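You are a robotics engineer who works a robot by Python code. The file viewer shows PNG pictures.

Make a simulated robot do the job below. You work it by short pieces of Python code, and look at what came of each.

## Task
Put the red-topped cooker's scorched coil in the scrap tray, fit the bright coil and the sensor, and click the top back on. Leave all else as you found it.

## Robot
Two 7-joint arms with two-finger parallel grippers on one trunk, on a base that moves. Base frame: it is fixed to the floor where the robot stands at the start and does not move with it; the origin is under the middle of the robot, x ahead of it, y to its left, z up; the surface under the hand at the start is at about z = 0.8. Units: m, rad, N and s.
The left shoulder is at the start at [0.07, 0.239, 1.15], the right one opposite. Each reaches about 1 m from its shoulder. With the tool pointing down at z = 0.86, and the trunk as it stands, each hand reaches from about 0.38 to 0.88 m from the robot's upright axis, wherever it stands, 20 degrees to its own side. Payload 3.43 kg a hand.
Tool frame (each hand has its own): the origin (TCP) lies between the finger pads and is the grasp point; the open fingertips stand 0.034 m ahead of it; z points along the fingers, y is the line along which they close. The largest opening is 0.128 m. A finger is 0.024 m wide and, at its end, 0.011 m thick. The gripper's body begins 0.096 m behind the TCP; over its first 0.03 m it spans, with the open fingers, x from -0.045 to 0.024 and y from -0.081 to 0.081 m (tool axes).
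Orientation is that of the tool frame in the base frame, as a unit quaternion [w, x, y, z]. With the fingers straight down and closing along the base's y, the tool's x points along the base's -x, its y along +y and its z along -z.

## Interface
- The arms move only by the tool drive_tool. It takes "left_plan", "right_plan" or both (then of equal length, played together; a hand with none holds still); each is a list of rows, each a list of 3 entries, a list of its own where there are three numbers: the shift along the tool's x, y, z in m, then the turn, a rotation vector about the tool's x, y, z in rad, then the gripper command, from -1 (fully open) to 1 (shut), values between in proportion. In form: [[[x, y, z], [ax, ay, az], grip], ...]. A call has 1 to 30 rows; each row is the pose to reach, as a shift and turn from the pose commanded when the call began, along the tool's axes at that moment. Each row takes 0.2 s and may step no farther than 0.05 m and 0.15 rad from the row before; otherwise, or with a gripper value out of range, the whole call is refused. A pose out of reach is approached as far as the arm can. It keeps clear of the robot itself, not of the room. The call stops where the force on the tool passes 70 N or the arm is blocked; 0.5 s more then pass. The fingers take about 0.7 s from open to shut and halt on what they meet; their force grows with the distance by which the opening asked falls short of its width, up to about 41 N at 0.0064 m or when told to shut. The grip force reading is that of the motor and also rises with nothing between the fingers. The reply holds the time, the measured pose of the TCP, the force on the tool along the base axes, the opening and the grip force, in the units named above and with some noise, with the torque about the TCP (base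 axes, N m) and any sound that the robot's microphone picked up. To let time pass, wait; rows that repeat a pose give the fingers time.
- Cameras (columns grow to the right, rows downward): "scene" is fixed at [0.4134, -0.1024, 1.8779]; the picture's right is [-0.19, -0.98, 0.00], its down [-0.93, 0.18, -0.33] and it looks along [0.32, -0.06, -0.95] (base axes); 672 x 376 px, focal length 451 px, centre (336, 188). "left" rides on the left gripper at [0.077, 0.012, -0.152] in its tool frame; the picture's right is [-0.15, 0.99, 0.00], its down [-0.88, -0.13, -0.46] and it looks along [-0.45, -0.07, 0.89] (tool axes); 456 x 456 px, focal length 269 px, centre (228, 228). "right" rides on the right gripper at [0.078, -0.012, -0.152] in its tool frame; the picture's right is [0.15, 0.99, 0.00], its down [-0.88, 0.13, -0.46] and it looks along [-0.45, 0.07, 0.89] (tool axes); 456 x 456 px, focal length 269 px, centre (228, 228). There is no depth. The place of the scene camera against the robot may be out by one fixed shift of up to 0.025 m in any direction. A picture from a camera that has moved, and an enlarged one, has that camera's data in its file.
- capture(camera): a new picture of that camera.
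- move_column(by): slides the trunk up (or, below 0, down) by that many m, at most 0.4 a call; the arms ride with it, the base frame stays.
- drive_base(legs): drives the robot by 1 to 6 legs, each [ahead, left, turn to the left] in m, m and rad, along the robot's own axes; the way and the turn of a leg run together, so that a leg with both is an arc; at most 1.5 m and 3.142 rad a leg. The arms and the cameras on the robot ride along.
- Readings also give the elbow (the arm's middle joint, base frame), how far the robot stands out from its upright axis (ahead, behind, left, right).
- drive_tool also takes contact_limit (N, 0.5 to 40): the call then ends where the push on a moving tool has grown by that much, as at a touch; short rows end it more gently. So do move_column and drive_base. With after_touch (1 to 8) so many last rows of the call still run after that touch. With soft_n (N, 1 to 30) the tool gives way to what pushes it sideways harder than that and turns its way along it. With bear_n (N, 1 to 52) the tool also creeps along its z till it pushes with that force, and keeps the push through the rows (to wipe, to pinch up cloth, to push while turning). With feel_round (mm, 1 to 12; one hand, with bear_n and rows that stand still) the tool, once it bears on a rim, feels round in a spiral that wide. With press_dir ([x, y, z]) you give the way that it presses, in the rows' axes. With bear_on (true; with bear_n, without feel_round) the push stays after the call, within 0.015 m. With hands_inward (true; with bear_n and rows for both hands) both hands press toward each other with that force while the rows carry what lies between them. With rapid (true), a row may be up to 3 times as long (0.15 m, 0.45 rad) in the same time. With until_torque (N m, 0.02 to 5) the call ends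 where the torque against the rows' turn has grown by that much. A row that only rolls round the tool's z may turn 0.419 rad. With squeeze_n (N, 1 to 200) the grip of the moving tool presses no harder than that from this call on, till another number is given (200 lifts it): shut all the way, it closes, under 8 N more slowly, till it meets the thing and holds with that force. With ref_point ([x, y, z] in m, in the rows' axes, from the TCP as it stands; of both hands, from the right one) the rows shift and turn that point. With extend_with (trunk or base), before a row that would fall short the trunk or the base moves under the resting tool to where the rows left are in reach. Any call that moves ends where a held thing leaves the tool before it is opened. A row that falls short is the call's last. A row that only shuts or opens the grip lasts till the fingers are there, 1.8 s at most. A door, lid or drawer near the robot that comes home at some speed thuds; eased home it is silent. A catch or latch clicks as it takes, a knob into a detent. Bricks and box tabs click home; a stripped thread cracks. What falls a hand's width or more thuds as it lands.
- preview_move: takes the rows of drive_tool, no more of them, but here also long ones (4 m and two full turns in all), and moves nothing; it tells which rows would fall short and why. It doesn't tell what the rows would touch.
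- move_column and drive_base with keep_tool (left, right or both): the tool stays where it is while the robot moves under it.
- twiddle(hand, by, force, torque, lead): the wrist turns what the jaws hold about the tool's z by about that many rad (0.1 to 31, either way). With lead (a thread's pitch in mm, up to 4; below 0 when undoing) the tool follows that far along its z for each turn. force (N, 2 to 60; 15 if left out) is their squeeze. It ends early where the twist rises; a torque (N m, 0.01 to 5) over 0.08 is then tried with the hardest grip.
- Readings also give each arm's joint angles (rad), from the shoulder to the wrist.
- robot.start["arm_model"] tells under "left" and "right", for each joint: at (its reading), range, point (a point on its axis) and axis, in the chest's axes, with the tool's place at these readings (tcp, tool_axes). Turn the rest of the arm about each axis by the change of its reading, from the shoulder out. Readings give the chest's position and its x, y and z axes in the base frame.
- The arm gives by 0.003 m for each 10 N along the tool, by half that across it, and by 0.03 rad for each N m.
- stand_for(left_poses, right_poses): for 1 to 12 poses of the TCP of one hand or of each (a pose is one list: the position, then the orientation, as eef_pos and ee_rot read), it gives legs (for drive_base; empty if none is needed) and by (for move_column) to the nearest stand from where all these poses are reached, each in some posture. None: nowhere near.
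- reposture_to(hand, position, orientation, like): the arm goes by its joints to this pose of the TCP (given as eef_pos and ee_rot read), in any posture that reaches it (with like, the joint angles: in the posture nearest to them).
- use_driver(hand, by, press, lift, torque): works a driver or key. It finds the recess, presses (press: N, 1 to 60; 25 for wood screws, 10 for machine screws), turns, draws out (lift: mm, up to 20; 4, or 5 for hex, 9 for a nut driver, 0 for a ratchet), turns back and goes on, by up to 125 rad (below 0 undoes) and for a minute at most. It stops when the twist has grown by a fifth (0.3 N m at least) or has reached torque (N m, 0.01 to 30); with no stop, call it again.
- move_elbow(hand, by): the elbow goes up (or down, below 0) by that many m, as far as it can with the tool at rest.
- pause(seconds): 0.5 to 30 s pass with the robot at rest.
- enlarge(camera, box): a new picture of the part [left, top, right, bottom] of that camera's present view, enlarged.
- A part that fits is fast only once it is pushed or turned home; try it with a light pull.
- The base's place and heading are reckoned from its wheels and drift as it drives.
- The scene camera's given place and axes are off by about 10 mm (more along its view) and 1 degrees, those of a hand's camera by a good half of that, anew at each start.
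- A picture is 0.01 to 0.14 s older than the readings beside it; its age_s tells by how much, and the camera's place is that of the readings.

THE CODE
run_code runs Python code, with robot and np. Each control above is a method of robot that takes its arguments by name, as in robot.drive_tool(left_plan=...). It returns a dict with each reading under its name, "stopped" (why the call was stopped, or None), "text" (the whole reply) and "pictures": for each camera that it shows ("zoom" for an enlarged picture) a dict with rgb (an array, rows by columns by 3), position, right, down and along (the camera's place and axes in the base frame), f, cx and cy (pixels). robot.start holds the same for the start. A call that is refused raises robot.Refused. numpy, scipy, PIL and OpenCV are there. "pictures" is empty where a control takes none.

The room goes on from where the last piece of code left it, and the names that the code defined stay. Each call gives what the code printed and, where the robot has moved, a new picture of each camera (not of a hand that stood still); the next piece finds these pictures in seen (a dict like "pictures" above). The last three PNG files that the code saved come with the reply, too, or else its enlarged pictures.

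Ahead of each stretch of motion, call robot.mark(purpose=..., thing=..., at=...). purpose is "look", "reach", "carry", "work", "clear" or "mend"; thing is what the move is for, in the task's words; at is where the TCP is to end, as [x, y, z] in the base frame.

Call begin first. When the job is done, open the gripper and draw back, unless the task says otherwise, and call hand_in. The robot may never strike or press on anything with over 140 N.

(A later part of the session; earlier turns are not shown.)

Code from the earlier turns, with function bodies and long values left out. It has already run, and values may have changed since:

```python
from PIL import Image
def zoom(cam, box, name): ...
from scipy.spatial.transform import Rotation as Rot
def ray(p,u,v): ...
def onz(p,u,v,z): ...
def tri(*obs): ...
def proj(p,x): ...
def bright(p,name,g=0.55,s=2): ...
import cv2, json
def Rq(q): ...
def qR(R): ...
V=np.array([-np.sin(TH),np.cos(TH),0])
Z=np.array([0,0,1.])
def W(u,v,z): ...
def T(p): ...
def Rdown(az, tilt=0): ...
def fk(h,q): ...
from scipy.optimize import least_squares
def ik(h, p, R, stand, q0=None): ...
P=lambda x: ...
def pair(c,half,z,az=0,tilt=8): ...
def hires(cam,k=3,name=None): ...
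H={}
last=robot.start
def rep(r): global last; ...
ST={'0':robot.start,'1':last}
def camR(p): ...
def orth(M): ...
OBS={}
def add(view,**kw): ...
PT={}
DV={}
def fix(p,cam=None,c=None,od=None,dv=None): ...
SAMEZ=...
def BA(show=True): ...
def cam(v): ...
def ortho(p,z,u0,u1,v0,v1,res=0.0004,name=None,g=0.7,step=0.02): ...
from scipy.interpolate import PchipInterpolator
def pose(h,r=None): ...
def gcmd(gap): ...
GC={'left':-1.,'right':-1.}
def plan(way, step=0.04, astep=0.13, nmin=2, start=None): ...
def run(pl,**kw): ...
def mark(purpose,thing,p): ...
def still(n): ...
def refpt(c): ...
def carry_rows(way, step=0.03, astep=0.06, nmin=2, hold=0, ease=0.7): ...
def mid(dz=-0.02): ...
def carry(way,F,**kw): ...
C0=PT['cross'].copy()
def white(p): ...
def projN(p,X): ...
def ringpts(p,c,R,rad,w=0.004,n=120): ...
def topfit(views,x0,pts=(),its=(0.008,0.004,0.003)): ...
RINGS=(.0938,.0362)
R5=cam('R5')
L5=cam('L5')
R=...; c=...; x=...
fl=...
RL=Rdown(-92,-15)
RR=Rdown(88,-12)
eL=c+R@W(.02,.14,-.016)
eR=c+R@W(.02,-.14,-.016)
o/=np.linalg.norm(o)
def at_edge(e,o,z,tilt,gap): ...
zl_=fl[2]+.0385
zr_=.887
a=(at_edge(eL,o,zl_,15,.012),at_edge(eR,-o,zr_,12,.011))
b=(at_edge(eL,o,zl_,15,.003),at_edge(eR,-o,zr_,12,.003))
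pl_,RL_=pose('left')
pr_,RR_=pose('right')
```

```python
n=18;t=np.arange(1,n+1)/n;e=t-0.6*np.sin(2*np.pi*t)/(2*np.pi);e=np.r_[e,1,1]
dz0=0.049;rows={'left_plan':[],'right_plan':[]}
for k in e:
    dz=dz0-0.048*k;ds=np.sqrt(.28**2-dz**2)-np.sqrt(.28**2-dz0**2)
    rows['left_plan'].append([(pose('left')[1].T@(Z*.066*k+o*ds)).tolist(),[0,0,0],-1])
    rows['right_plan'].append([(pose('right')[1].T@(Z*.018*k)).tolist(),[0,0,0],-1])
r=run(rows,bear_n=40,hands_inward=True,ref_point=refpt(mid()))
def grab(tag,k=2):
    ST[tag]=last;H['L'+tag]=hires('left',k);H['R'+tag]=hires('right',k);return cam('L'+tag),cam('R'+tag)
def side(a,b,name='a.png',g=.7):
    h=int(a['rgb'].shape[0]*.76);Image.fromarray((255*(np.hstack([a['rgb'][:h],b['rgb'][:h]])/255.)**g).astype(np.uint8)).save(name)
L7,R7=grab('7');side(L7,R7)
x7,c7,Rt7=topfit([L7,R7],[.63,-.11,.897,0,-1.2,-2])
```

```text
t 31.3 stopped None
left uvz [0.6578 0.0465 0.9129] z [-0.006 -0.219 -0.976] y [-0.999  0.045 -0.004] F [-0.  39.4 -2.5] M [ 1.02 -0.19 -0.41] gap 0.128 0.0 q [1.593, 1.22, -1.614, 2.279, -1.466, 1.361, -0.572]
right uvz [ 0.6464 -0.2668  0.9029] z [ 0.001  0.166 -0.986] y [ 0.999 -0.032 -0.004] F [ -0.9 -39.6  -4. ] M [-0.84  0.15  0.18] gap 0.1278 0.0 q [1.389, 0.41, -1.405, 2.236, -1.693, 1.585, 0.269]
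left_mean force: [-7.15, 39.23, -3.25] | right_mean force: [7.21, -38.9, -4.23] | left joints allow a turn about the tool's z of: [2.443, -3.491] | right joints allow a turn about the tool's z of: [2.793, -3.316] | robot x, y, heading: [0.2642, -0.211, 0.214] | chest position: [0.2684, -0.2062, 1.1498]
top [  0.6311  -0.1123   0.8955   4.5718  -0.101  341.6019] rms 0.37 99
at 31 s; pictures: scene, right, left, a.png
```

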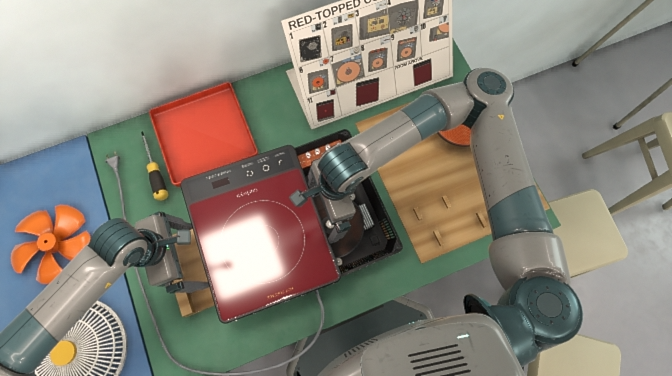

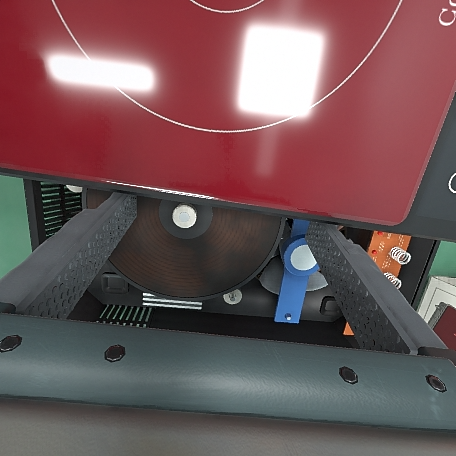

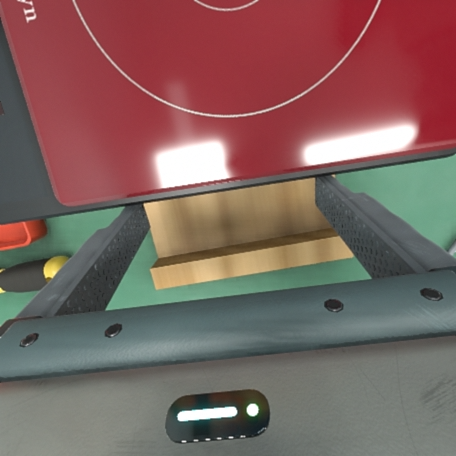

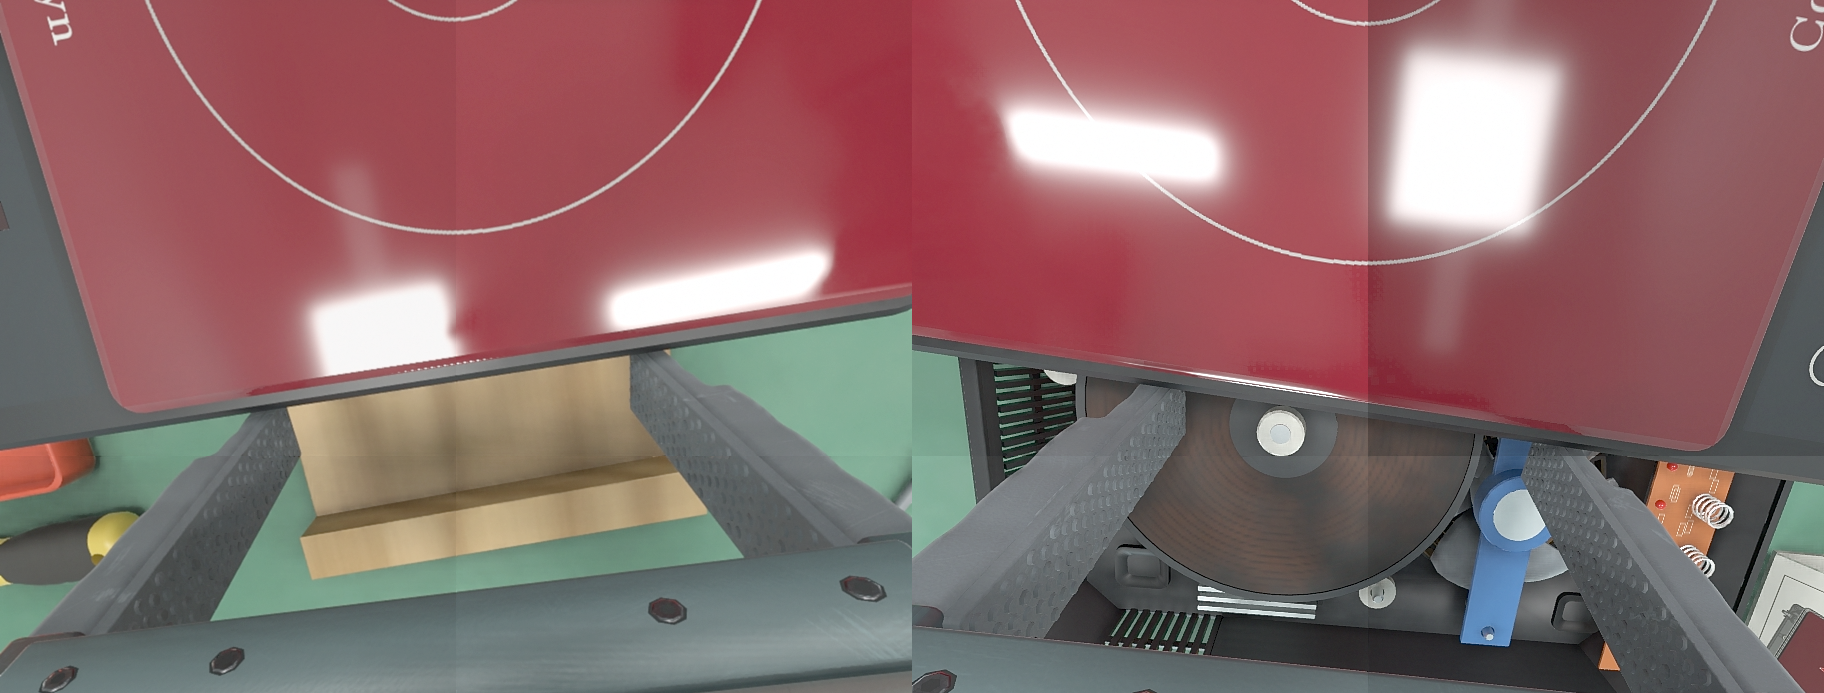

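```python
def carry_rows(way,step=0.007,astep=0.02,nmin=2,hold=0,ramp=3,start=None):
    d=np.array([[0,0,0,0]]+[list(w)+[0]*(4-len(w)) for w in way],float);d[:,3]=np.radians(d[:,3])
    seg=np.maximum(np.linalg.norm(np.diff(d[:,:3],axis=0),axis=1)/step,abs(np.diff(d[:,3]))/astep)+1e-3;s=np.r_[0,np.cumsum(seg)]
    n=max(nmin,int(np.ceil(s[-1]))+ramp-1);assert n+hold<=30,n
    i=np.arange(n);w=np.minimum(1,np.minimum(i+1,n-i)/ramp);e=np.cumsum(w)/w.sum()
    o=PchipInterpolator(s,d)(e*s[-1]);o=np.r_[o,np.repeat(o[-1:],hold,0)];out={}
    for h in('left','right'):
        R=pose(h)[1];out[h+'_plan']=[[(R.T@W(*x[:3])).tolist(),(R.T@Z*x[3]).tolist(),GC[h]] for x in o]
    return out
for h,Rc in(('left',RL),('right',RR)):
    print(h,np.degrees(T(Rot.from_matrix(pose(h)[1]@Rc.T).as_rotvec())))
```

```text
left [ 2.3474 -0.294  -0.551 ]
right [-2.4438  0.3101  0.1563]
at 31 s; pictures: none, as the robot has not moved
```

```python
CR={'left':RL.copy(),'right':RR.copy()}
def carry_rows(way,step=0.007,astep=0.02,nmin=2,hold=0,ramp=3):
    d=np.array([[0,0,0,0]]+[list(w)+[0]*(4-len(w)) for w in way],float);d[:,3]=np.radians(d[:,3])
    seg=np.maximum(np.linalg.norm(np.diff(d[:,:3],axis=0),axis=1)/step,abs(np.diff(d[:,3]))/astep)+1e-3;s=np.r_[0,np.cumsum(seg)]
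    n=max(nmin,int(np.ceil(s[-1]))+ramp-1);assert n+hold<=30,n
    i=np.arange(n);w=np.minimum(1,np.minimum(i+1,n-i)/ramp);e=np.cumsum(w)/w.sum()
    o=PchipInterpolator(s,d)(e*s[-1]);o=np.r_[o,np.repeat(o[-1:],hold,0)];out={}
    for h in('left','right'):
        R=CR[h];out[h+'_plan']=[[(R.T@W(*x[:3])).tolist(),(R.T@Z*x[3]).tolist(),GC[h]] for x in o]
    return out
def refpt(c): return (CR['right'].T@(c-pose('right')[0])).tolist()
def carry(way,F,**kw):
    ex={k:kw.pop(k) for k in list(kw) if k in('contact_limit','soft_n','after_touch')}
    r=run(carry_rows(way,**kw),bear_n=F,hands_inward=True,ref_point=refpt(mid()),**ex)
    if len(way[-1])>3:
        for h in CR: CR[h]=Rot.from_euler('z',way[-1][3],degrees=True).as_matrix()@CR[h]
    d=T(pose('left')[0]-pose('right')[0])
    print('mid',T(mid(0)),'sep',d,'az',round(np.degrees(np.arctan2(-d[0],d[1])),2),'sumF',T(np.array(r['left_wrist_force'])+r['right_wrist_force']).round(1),('mean',T(np.array(r['left_mean force'])+r['right_mean force']).round(2)) if 'left_mean force' in r else '')
    return r
mark('carry',"cooker's top",pose('right')[0]+W(-.003,.167,-.05))
r=carry([(-.002,.04,.006,.5),(-.008,.167,.003,2)],40,step=0.0065)
```

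```text
t 37.5 stopped None
left uvz [0.6457 0.2131 0.9156] z [-0.    -0.222 -0.975] y [-1.     0.013 -0.003] F [-0.8 36.4 -2.3] M [ 0.96 -0.25 -0.32] gap 0.128 0.1 q [1.543, 1.522, -1.543, 2.065, -1.382, 1.456, -1.056]
right uvz [ 0.6425 -0.1001  0.9036] z [-0.003  0.169 -0.986] y [ 1.    -0.004 -0.004] F [ -0.2 -35.8  -4.3] M [-0.8   0.19  0.24] gap 0.1278 0.1 q [1.408, 0.012, -1.44, 1.909, -1.737, 1.58, 0.309]
left joints allow a turn about the tool's z of: [1.92, -4.014] | right joints allow a turn about the tool's z of: [2.793, -3.316] | robot x, y, heading: [0.2642, -0.211, 0.214] | chest position: [0.2682, -0.2066, 1.1496]
mid [0.6441 0.0565 0.9096] sep [0.0032 0.3132 0.012 ] az -0.59 sumF [-1.   0.6 -6.6]
at 38 s; pictures: scene, right, left
```

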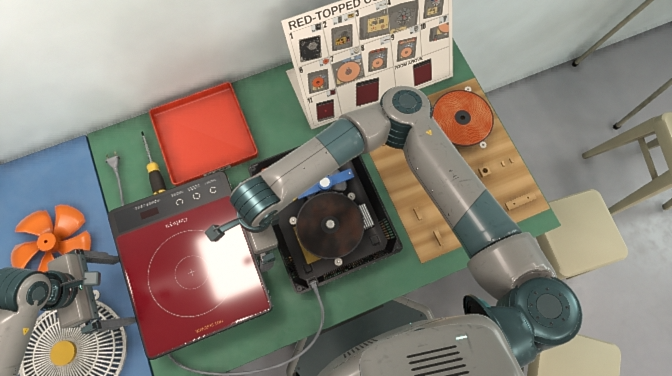

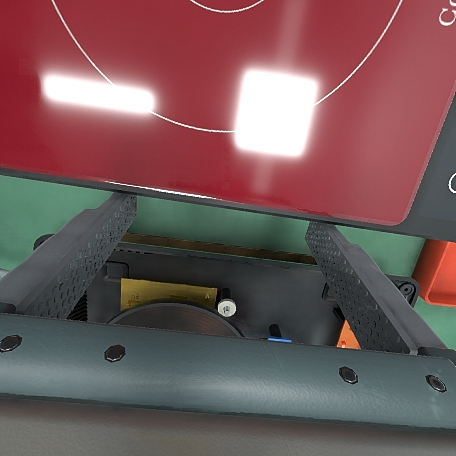

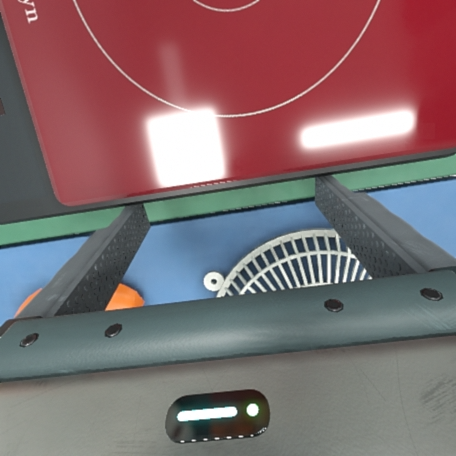

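```python
def topfit(views,x0,pts=(),its=(0.008,0.004,0.003)):
    x=np.array(x0,float)
    def po(x): return W(*x[:3]),Rot.from_rotvec(W(*np.radians(x[3:]))).as_matrix()
    for w in its:
        c,R=po(x);obs=[(p,rad,ringpts(p,c,R,rad,w)) for p in views for rad in RINGS] if w else []
        def f(x):
            c,R=po(x);n=R@Z;res=[(x[5]-x0[5])*.3]
            for p,rad,q in obs:
                for uv in q:
                    o,d=ray(p,*uv);X=o+d*((c-o)@n)/(d@n);res.append((np.linalg.norm(X-c)-rad)*1000)
            for p,k,uv in pts:
                X=c+R@(PT[k]-C0);res+=list((proj(p,X)-uv)*np.linalg.norm(X-p['position'])/p['f']*3000)
            return np.array(res)
        s=least_squares(f,x,x_scale=[.001]*3+[.3]*3,loss='soft_l1',f_scale=.5);x=s.x
    print('top',x,'rms',s.fun.std().round(2),len(s.fun));return x,*po(x)
L8,R8=grab('8',3)
x8,c8,Rt8=topfit([L8,R8],[.623,.055,.897,0,-1.2,0])
dz=x8[2]-.839+.002;print(dz)
r=carry([(0,0,-dz)],36,step=0.005,ramp=4,hold=2)
L9,R9=grab('9');side(L9,R9)
x9,c9,Rt9=topfit([L9,R9],[.623,.055,.84,0,0,0])
```

```text
top [ 0.6232  0.0545  0.8973  1.7578 -4.4889  0.    ] rms 0.57 94
0.06030326514607676
t 41.5 stopped None
left uvz [0.6446 0.2136 0.855 ] z [-0.007 -0.22  -0.975] y [-1.     0.01   0.005] F [ 1.  37.  -2.3] M [ 1.    0.13 -0.43] gap 0.128 0.2 q [1.431, 1.511, -1.6, 2.051, -1.463, 1.314, -1.075]
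right uvz [ 0.6436 -0.0993  0.8455] z [-0.008  0.171 -0.985] y [ 1.     0.001 -0.008] F [  1.3 -36.3  -0.1] M [-0.77  0.28  0.41] gap 0.1278 0.0 q [1.326, 0.024, -1.518, 1.888, -1.834, 1.518, 0.278]
left_mean force: [-6.97, 35.08, -2.42] | right_mean force: [8.37, -34.15, -0.12] | left joints allow a turn about the tool's z of: [1.92, -4.014] | right joints allow a turn about the tool's z of: [2.967, -3.316] | robot x, y, heading: [0.2643, -0.211, 0.214] | chest position: [0.2681, -0.2066, 1.1496]
mid [0.6441 0.0571 0.8502] sep [0.001  0.3129 0.0095] az -0.18 sumF [ 2.3  0.6 -2.4] ('mean', array([ 1.56,  0.62, -2.54]))
top [ 0.6231  0.0548  0.8393  0.3562 -2.0191 -0.0001] rms 0.2 96
at 41 s; pictures: scene, right, left, a.png
```

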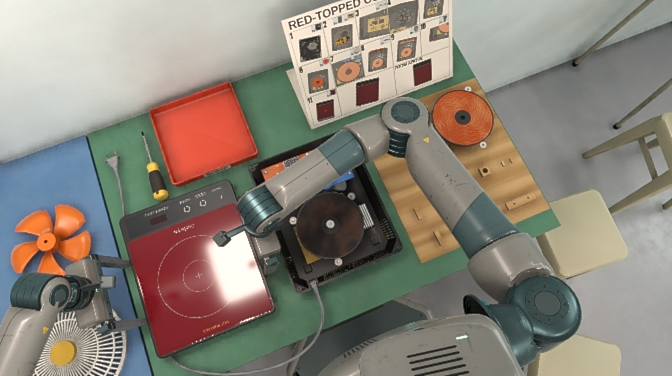

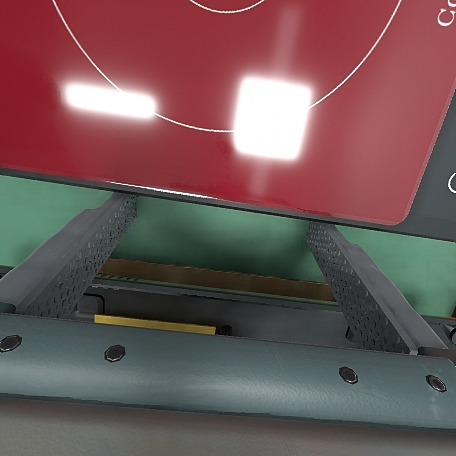

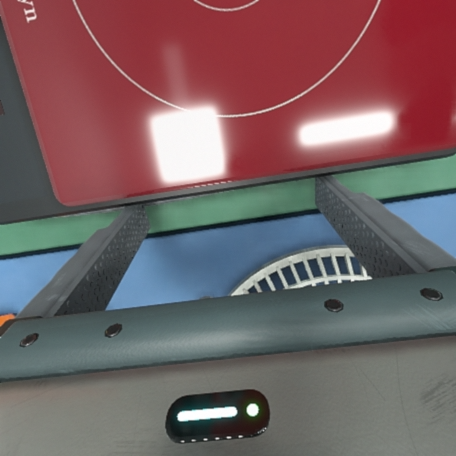

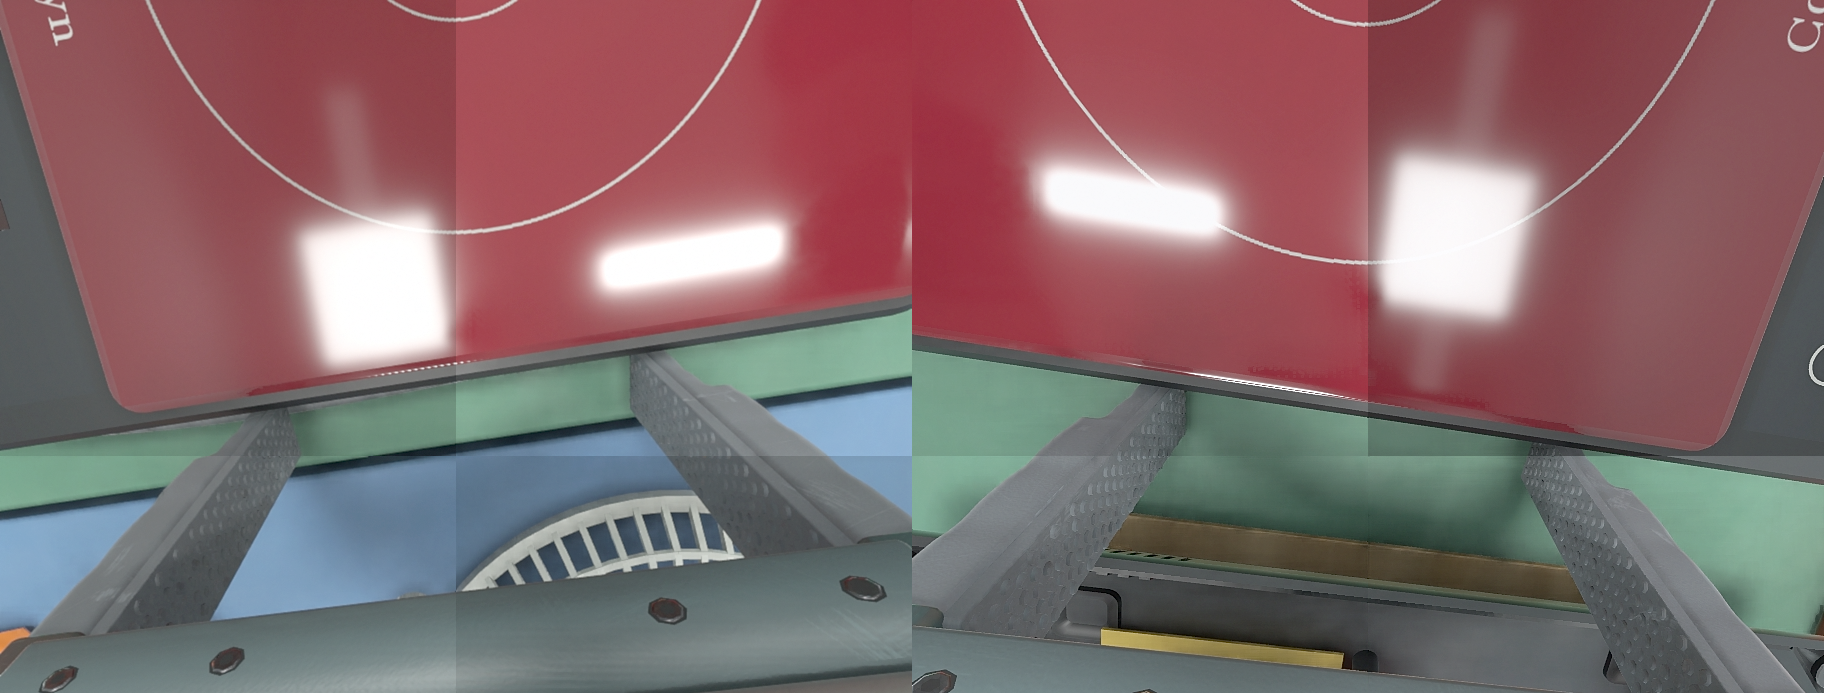

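```python
def shifts(L,R,g=None):
    return {h+'_plan':[[(CR[h].T@np.array(d)).tolist(),[0,0,0],GC[h] if g is None else g] for d in ds] for h,ds in(('left',L),('right',R)) if ds is not None}
mark('clear',"cooker's top",pose('right')[0]-V*.01)
seq=[(0,-.0012),(.002,-.002),(.005,-.002),(.008,-.002),(.012,-.002),(.016,0)]
r=run(shifts([V*a+Z*b for a,b in seq],[-V*a+Z*b for a,b in seq]))
ST['10']=r
zc=zoom('scene',[245,165,415,300],'c.png');zc['cam']='scene';bright(zc,'c.png',0.55)
zs10=zoom('scene',[275,185,385,270],'b.png');zs10['cam']='scene';bright(zs10,'b.png',0.55)
```

```text
t 43.2 stopped None
left uvz [0.6454 0.2148 0.8572] z [ 0.001 -0.259 -0.966] y [-1.     0.001 -0.002] F [-0.4 -0.5 -1.1] M [-0.04  0.03 -0.02] gap 0.128 0.1 q [1.422, 1.522, -1.595, 2.028, -1.417, 1.295, -1.119]
right uvz [ 0.6437 -0.1046  0.8492] z [ 0.003  0.212 -0.977] y [ 1.    -0.005  0.002] F [-0.3  0.1  0.4] M [-0.01  0.02  0.03] gap 0.1278 0.0 q [1.321, 0.052, -1.511, 1.927, -1.857, 1.494, 0.29]
left joints allow a turn about the tool's z of: [1.745, -4.014] | right joints allow a turn about the tool's z of: [2.967, -3.316] | robot x, y, heading: [0.2642, -0.211, 0.214] | chest position: [0.2681, -0.2072, 1.1492]
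c.png (376, 672, 3) 1256.7 352.7 64.1
b.png (376, 672, 3) 1995.9 362.5 13.3
at 43 s; pictures: scene, right, c.png, b.png
```

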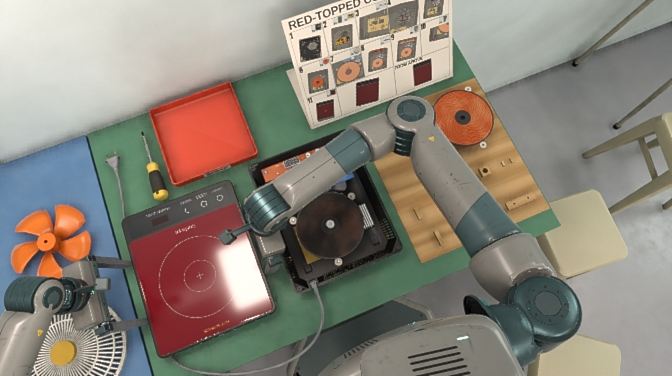

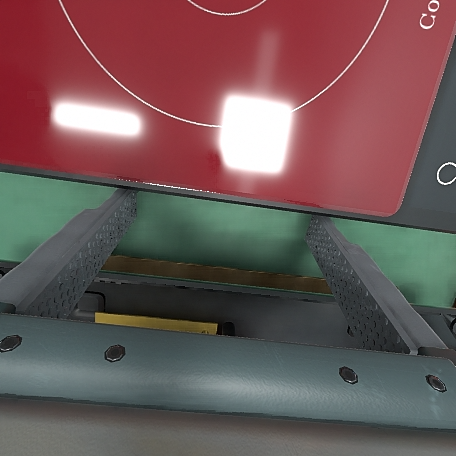

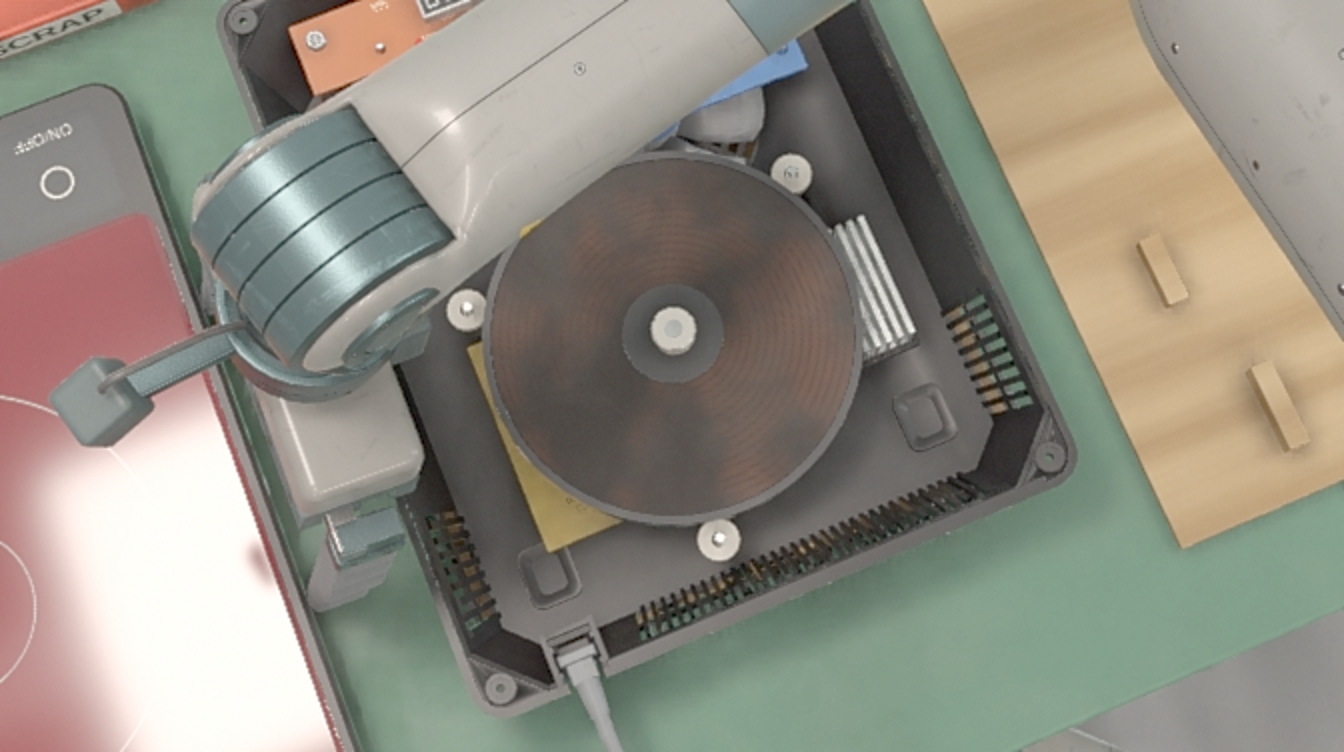

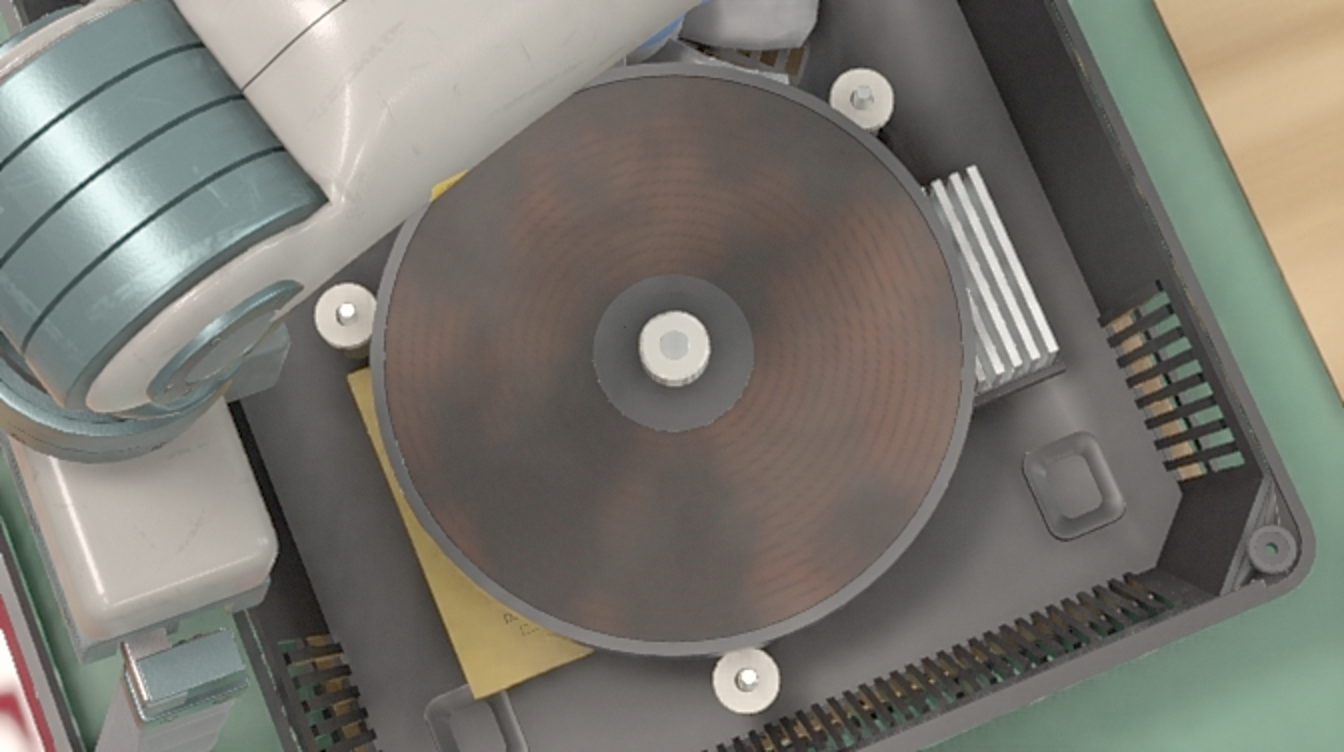

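```python
Zs=fix(zs10,dv=DV['S1']);Zc=fix(zc,dv=DV['S1'])
hubc=T(onz(Zs,674/2,353/2,.850));print('hub',hubc)
for n,(u,v) in dict(FL=(347,317),FR=(862,100),N=(746,681)).items():
    e=T(onz(Zs,u/2,v/2,.843));d=e-hubc;print(n,e,np.hypot(*d[:2]),np.degrees(np.arctan2(d[1],d[0])))
for n,(u,v) in dict(FL=(241,20),NR=(1049,455),NL=(500,688)).items(): print('boss',n,T(onz(Zc,u/2,v/2,.852)))
for k in('e1','e2'):
    d=T(PT[k]-PT['hub']);print(k,np.hypot(*d[:2]),np.degrees(np.arctan2(d[1],d[0])))
def go(way,**kw):
    ex={k:kw.pop(k) for k in list(kw) if k not in('step','astep','nmin','check')};chk=kw.pop('check',False)
    pl=plan(way,start={h:(pose(h)[0],CR[h]) for h in way},**kw)
    if chk:
        tx=robot.preview_move(**pl)['text'];print(len(list(pl.values())[0]),tx);assert 'every row' in tx
    r=run(pl,**ex)
    for h,w in way.items():
        Rs=[x[1] for x in w if x[1] is not None]
        if Rs: CR[h]=Rs[-1] if r['stopped'] is None else pose(h)[1]
    return r
pl_=pose('left')[0];pr_=pose('right')[0]
SEN=W(.616,-.271,.0);RS=Rdown(90,0)
mark('reach','sensor',SEN+Z*.887)
r=go({'left':[(pl_+W(0,.012,.025),None,-1),(pl_+W(0,.005,.075),None,-1),(W(.64,.10,.96),None,gcmd(.11)),(W(.635,-.03,.96),Rdown(-100,-15),gcmd(.09))],
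      'right':[(pr_+W(0,-.009,.025),None,-1),(pr_+W(0,-.03,.075),None,gcmd(.11)),(W(.625,-.21,.935),None,gcmd(.07)),(SEN+Z*.915,RS,gcmd(.036))]},step=.035,check=True)
L11,R11=grab('11',3);side(L11,R11)
```

```text
hub [ 0.6154 -0.2701  0.85  ]
FL [ 0.6601 -0.1927  0.843 ] 0.08943199908165636 60.003035232177794
FR [ 0.6631 -0.3456  0.843 ] 0.08927694205274289 -57.70597920748925
N [ 0.5279 -0.2546  0.843 ] 0.08884368003953275 169.94892508566377
boss FL [ 0.8197 -0.1472  0.852 ]
boss NR [ 0.5065 -0.3956  0.852 ]
boss NL [ 0.5054 -0.1487  0.852 ]
e1 0.08801048615540179 -168.4435142620246
e2 0.08824962121004999 78.51218282618771
16 every row is in reach
t 46.9 stopped None
left uvz [ 0.6321 -0.0278  0.9591] z [-0.046 -0.255 -0.966] y [-0.984  0.179 -0.001] F [ 1.  -0.6 -0.1] M [-0.01  0.01 -0.04] gap 0.0899 0.0 q [1.585, 1.079, -1.457, 2.365, -1.36, 1.419, -0.469]
right uvz [ 0.6149 -0.2701  0.9142] z [-0.001  0.002 -1.   ] y [ 1.    -0.006 -0.001] F [ 0.3  0.4 -0.1] M [-0.01 -0.01  0.01] gap 0.0377 0.0 q [1.454, 0.304, -1.445, 2.257, -1.606, 1.71, 0.382]
left joints allow a turn about the tool's z of: [2.443, -3.491] | right joints allow a turn about the tool's z of: [2.618, -3.316] | robot x, y, heading: [0.2642, -0.211, 0.214] | chest position: [0.2691, -0.2071, 1.1508]
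at 47 s; pictures: scene, right, left
```

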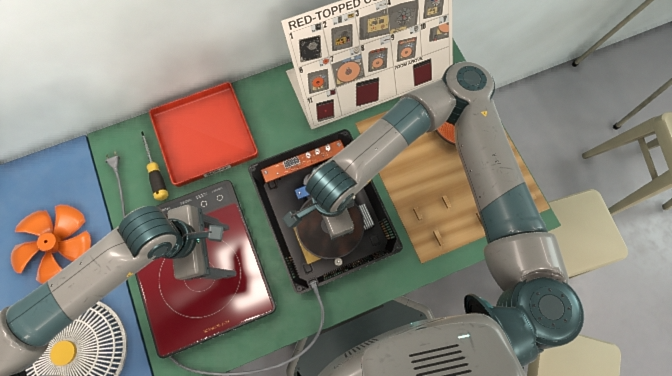

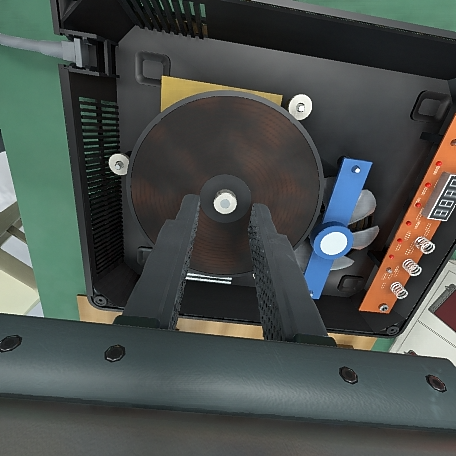

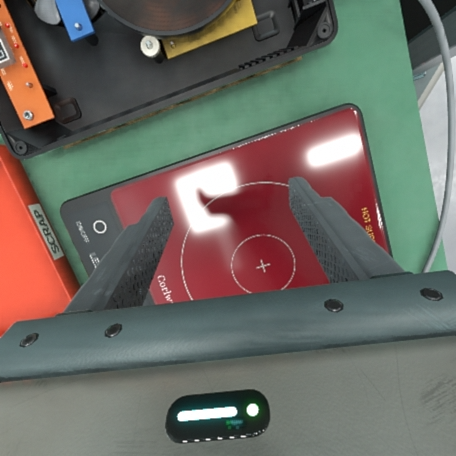

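```python
def crops(items,name='a.png',half=40,s=5,g=.7,cols=4):
    # items: (picture, centre px, label); draws ticks in source px
    T_=[]
    for p,c,lab in items:
        x0,y0=int(round(c[0]))-half,int(round(c[1]))-half
        im=Image.fromarray(p['rgb']).crop((x0,y0,x0+2*half,y0+2*half)).resize((2*half*s,)*2,Image.BICUBIC)
        im=(255*(np.array(im)/255.)**g).astype(np.uint8);st=10 if half<=45 else 20
        for k in range(2*half):
            if (x0+k)%st==0: cv2.line(im,(k*s,0),(k*s,7),(255,255,0));cv2.putText(im,str(x0+k),(k*s-12,18),0,.35,(255,255,0))
            if (y0+k)%st==0: cv2.line(im,(0,k*s),(7,k*s),(255,255,0));cv2.putText(im,str(y0+k),(9,k*s+4),0,.35,(255,255,0))
        cv2.drawMarker(im,(int((c[0]-x0)*s),int((c[1]-y0)*s)),(255,0,0),cv2.MARKER_CROSS,9)
        cv2.putText(im,lab+' %.1f,%.1f'%tuple(c),(40,2*half*s-8),0,.5,(0,255,255));im[-1]=0;im[:,-1]=0;T_.append(im)
    while len(T_)%cols and len(T_)>cols: T_.append(T_[0]*0)
    Image.fromarray(np.vstack([np.hstack(T_[i:i+cols]) for i in range(0,len(T_),cols)])).save(name)
guess=dict(sen=W(.6157,-.271,.857),pN=W(.5278,-.255,.849),pR=W(.6635,-.3463,.849),pL=W(.660,-.1927,.849))
it=[(cam(v),proj(cam(v),guess[k]),v+' '+k) for v,k in[('R11','sen'),('R5','sen'),('R6','sen'),('R11','pL'),('L11','pL'),('R8','pL'),('R11','pN'),('R5','pN'),('R6','pN'),('R5','pR'),('R6','pR')]]
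crops(it,'d.png')
Image.fromarray((255*(R11['rgb'][:1050]/255.)**.6).astype(np.uint8)).save('e.png')
Image.fromarray((255*(L11['rgb'][:950]/255.)**.6).astype(np.uint8)).save('f.png')
```

```text
at 47 s; pictures: d.png, e.png, f.png
```

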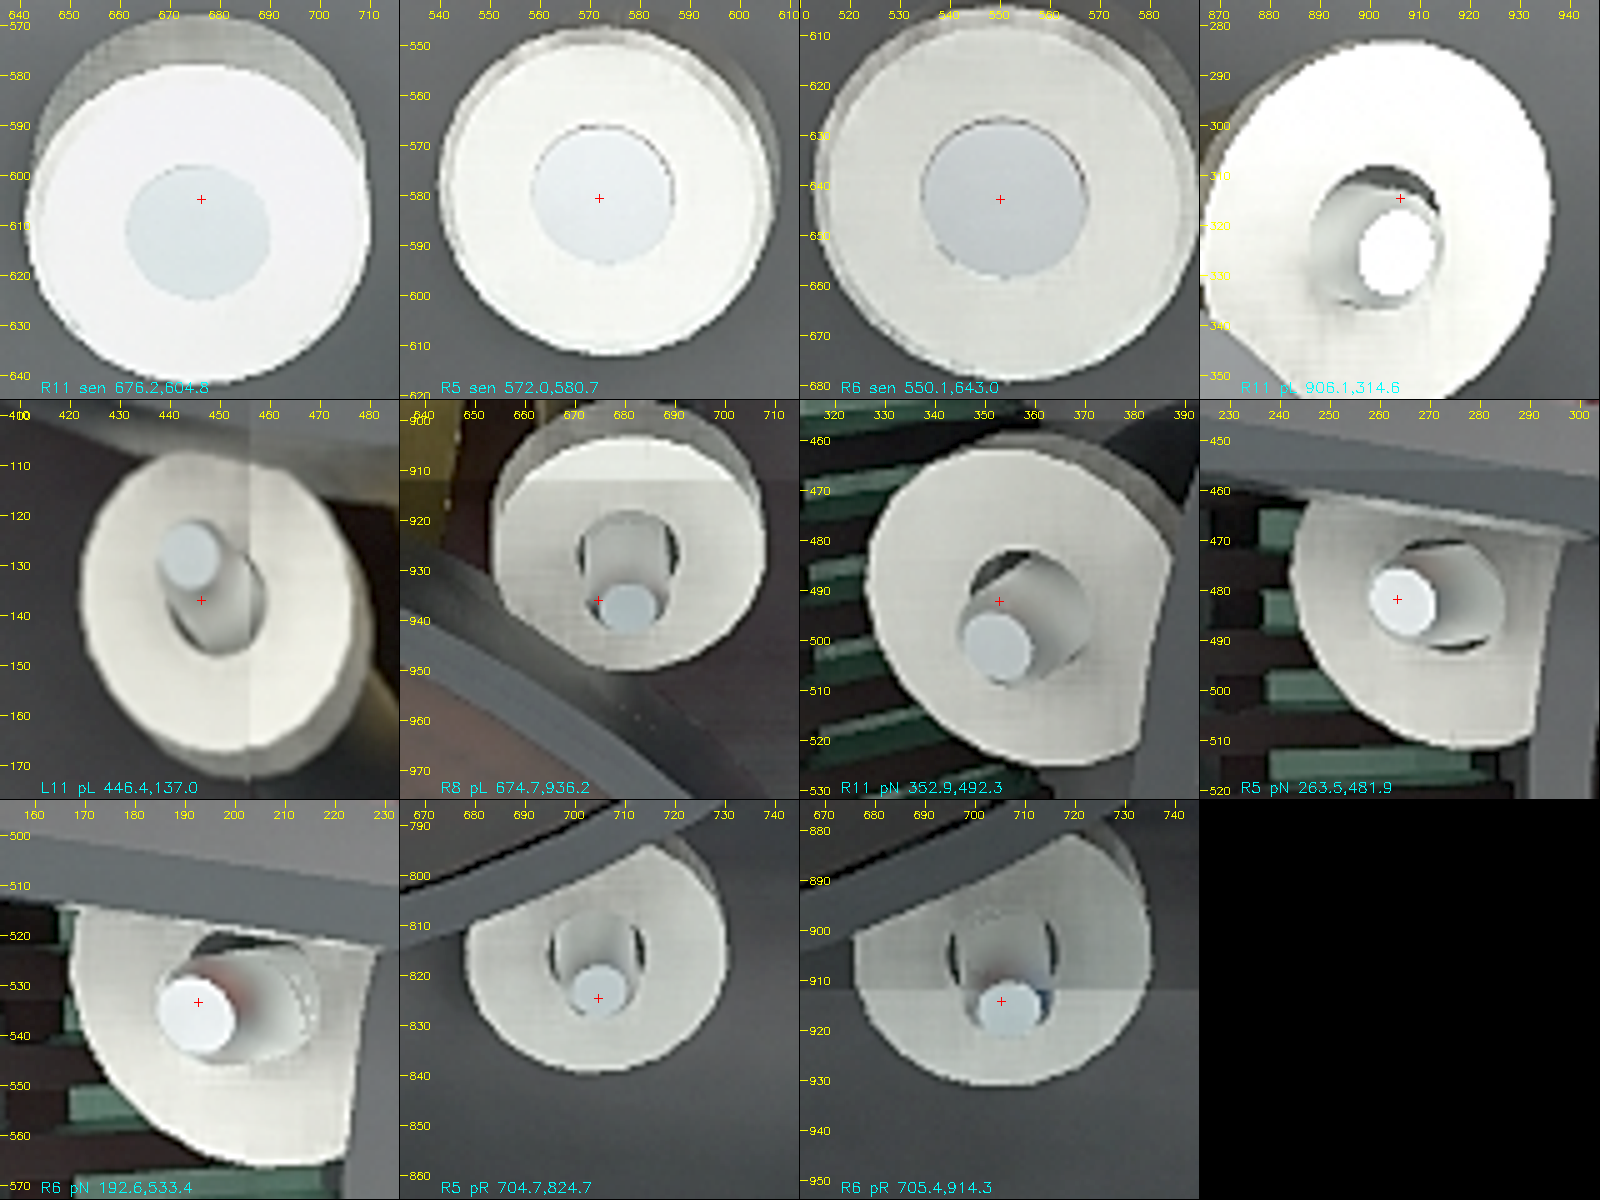

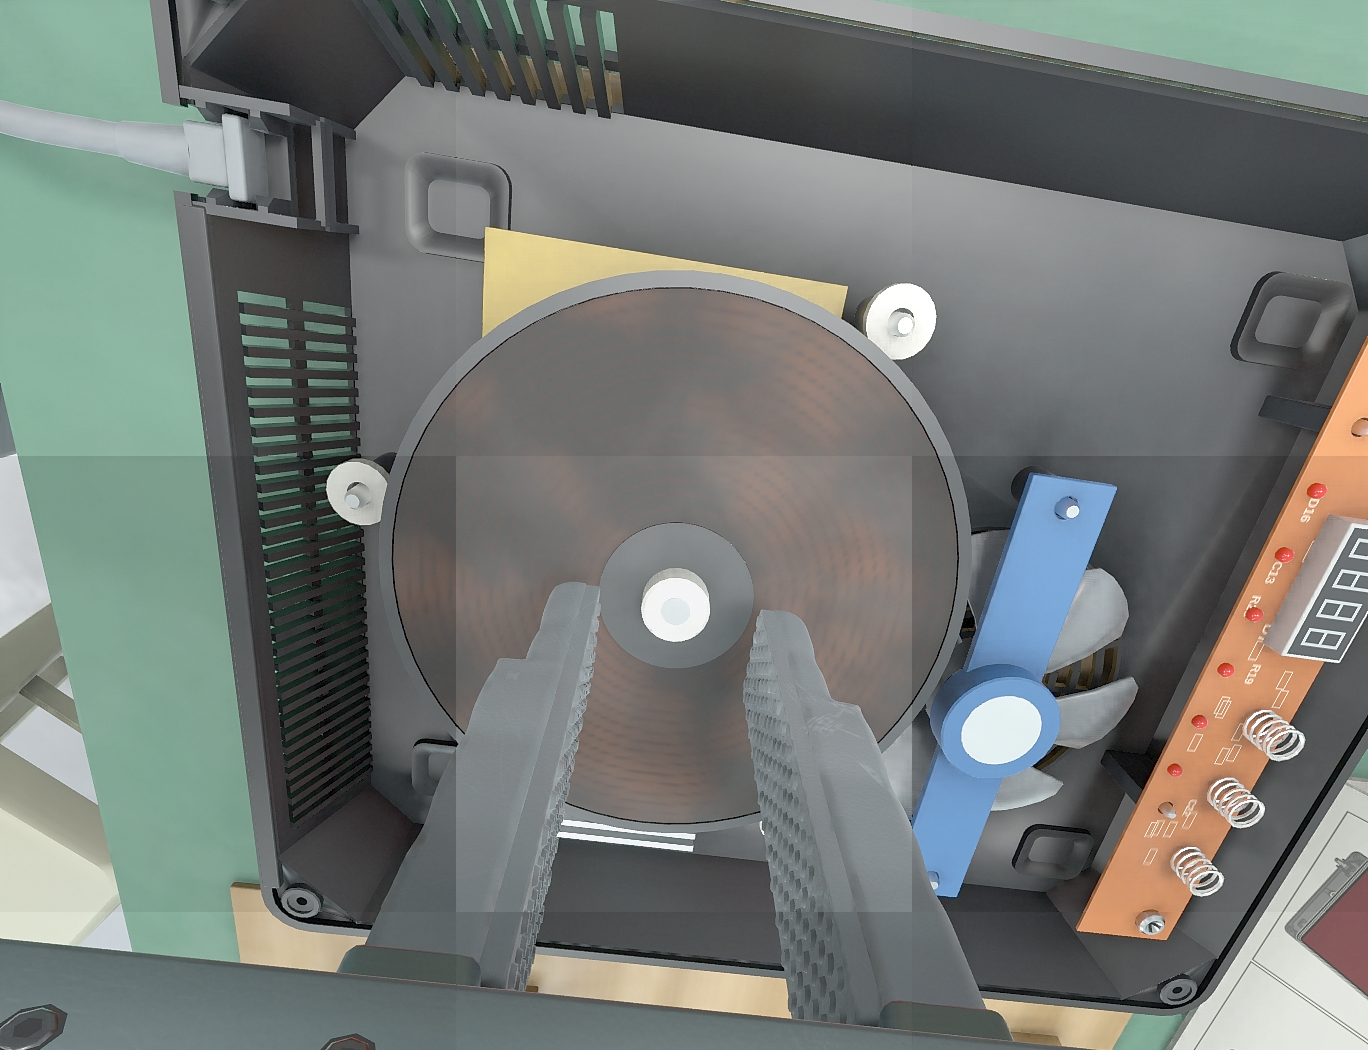

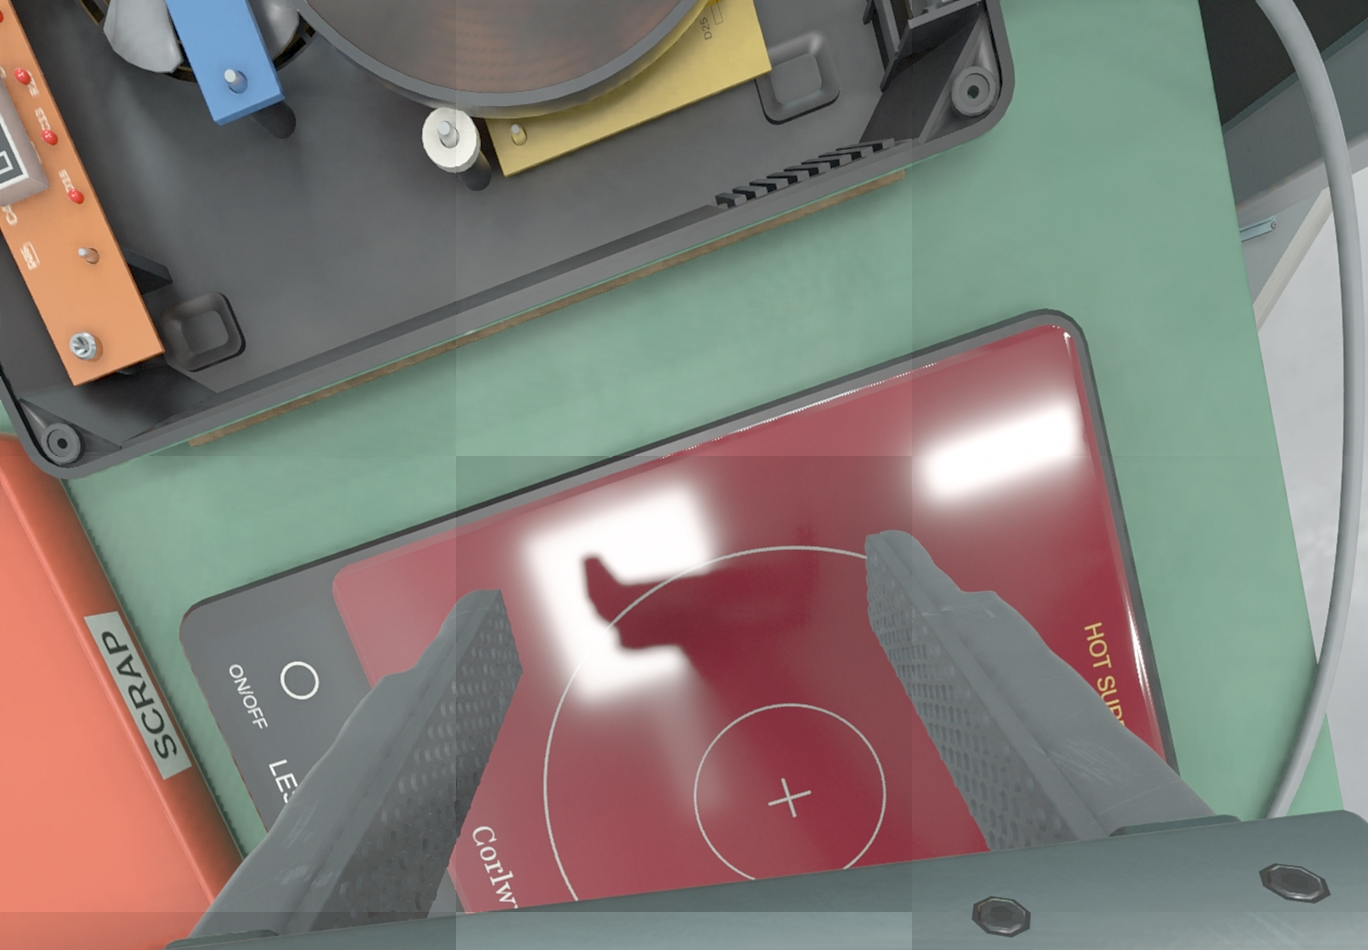

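```python
add('R11',sen=(675.7,611.2),pL=(905.5,325.5),pN=(352.7,501.3),brL=(1072.5,511),brR=(934,883),oNR=(301,902),oFR=(1178,990),ych=(848,286),ycn=(486,228),brc=(1117,486),ohub=(676.5,596))
add('R5',sen=(572.7,579.8),pN=(264.5,482),pR=(704.7,823),brR=(862,882),ohub=(576,572.5))
add('R6',sen=(550.8,642.5),pN=(192.3,535.6),pR=(706.8,915.7),brR=(885,976))
add('R8',pL=(681,937.7))
add('L11',pL=(444,127.8),brL=(232,75),oNL=(973,91.5),oFL=(62,442.5),ych=(506,176),ycn=(772,70),brc=(219,123))
H['Sz']=zs10;H['Sy']=zc
add('Sz',sen=(337,172),pL=(173.7,155.8),pN=(374,339.2),pR=(432,46.7),oNR=(635.5,274.5),ych=(173.5,188),ycn=(238,349),ohub=(337,176.5))
add('Sy',oFL=(120.5,10.5),oNR=(524.5,227.5),oNL=(250,344))
# move zoomed scene observations into the S1 picture's pixels
for (v,k) in list(OBS):
    if v in('Sz','Sy'):
        u_,v_=OBS.pop((v,k));p=H[v];q=H['S1'];OBS.setdefault(('S1',k),(q['cx']+q['f']*(u_-p['cx'])/p['f'],q['cy']+q['f']*(v_-p['cy'])/p['f']))
SAMEZ+=[['pL','pN','pR'],['oNR','oNL','oFL','oFR'],['brL','brR'],['ych','ycn']]
BA(show=['cross','hub','hold','r1','sen','ohub','pL','pN','pR','oNR','oNL','oFL','ych','brL'])
print({k:(v*1000).round(1).tolist() for k,v in DV.items()})
R11=cam('R11');print(T(onz(R11,675.7,611.2,PT['sen'][2])))
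```

```text
left grip rms 0.47
right grip rms 0.87
cost 37.08441970923782 389 219
{'left': array([-0.0021,  0.0041, -0.0011, -0.001 ,  0.0033,  0.0032]), 'right': array([ 0.0015, -0.0055,  0.0035, -0.0068,  0.0075, -0.0001]), 'scene': array([ 0.0041, -0.0114, -0.0171, -0.0242, -0.    , -0.    ])} [ 0.0225  0.0288  0.0525 -0.1036  0.0113  0.0335] {'0': array([ 0.0039,  0.0007, -0.0036])}
cross [ 0.633  -0.2721  0.8669]
hub [ 0.7529 -0.7008  0.8307]
hold [ 0.6034 -0.6942  0.8115]
r1 [ 0.7514 -0.0341  0.8324]
sen [ 0.6159 -0.2709  0.8597]
ohub [ 0.6159 -0.2707  0.8494]
pL [ 0.6607 -0.194   0.8504]
pN [ 0.528  -0.2558  0.8505]
pR [ 0.6635 -0.3464  0.8504]
oNR [ 0.506  -0.3961  0.853 ]
oNL [ 0.506  -0.1491  0.8529]
oFL [ 0.8187 -0.1484  0.853 ]
ych [ 0.6504 -0.1875  0.8212]
brL [ 0.7193 -0.2324  0.8456]
{'L0': [0.0, 0.0, 0.2, -0.1, -0.1, 0.5], 'L1': [-0.0, -0.0, -0.2, 0.2, 0.3, -0.4], 'R0': [-0.0, 0.2, -0.8, -0.4, 0.6, -0.3], 'R1': [-0.2, -0.2, 0.1, 0.1, -0.2, -0.2], 'S1': [0.0, -0.0, -0.0, -0.0, -0.0, -0.0], 'L2': [-0.3, -0.9, 0.4, 0.7, -0.3, 0.0], 'R2': [0.0, -0.5, -0.3, 0.5, 0.1, 0.2], 'L11': [-0.4, 0.6, 0.1, -0.6, -0.4, -0.6], 'R11': [0.2, -0.9, -0.2, 0.6, 0.1, 0.4], 'R5': [-0.0, 0.4, -0.1, -0.3, -0.0, -0.3], 'R6': [-0.1, 0.1, 0.4, 0.1, -0.1, -0.1], 'R8': [-0.8, 0.4, -0.1, -0.4, -0.6, 0.2]}
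[ 0.6158 -0.271   0.8597]
at 47 s; pictures: none, as the robot has not moved
```

```python
SEN=W(.6159,-.2709,0)
r=go({'right':[(SEN+Z*.886,RS,gcmd(.03))]},step=.008,contact_limit=4)
zz=zoom('right',[170,160,290,280],'b.png');bright(zz,'b.png',.7)
```

```text
t 49.0 stopped stopped in row 5 (right hand): the force on the tool changed by as much as was asked; the commanded pose now lies on the row's line, as far along as the tool got
left uvz [ 0.6323 -0.0277  0.9589] z [-0.046 -0.255 -0.966] y [-0.984  0.179 -0.001] F [-0.8 -0.  -0.8] M [ 0.01  0.01 -0.01] gap 0.0899 0.2 q [1.585, 1.079, -1.457, 2.365, -1.36, 1.419, -0.469]
right uvz [ 0.6158 -0.2697  0.8873] z [-0.002 -0.001 -1.   ] y [ 1.    -0.006 -0.002] F [ 0.2 -0.1  0.5] M [-0.05  0.01 -0.02] gap 0.0317 0.0 q [1.412, 0.309, -1.484, 2.25, -1.667, 1.696, 0.367]
right joints allow a turn about the tool's z of: [2.618, -3.316] | robot x, y, heading: [0.2642, -0.211, 0.214] | chest position: [0.269, -0.207, 1.1508] | stopped in row 5 (right hand): the force on the tool changed by as much as was asked; the commanded pose now lies on the row's line, as far along as the tool got
b.png (456, 456, 3) 1021.1 220.4 258.4
at 49 s; pictures: scene, right, b.png
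```

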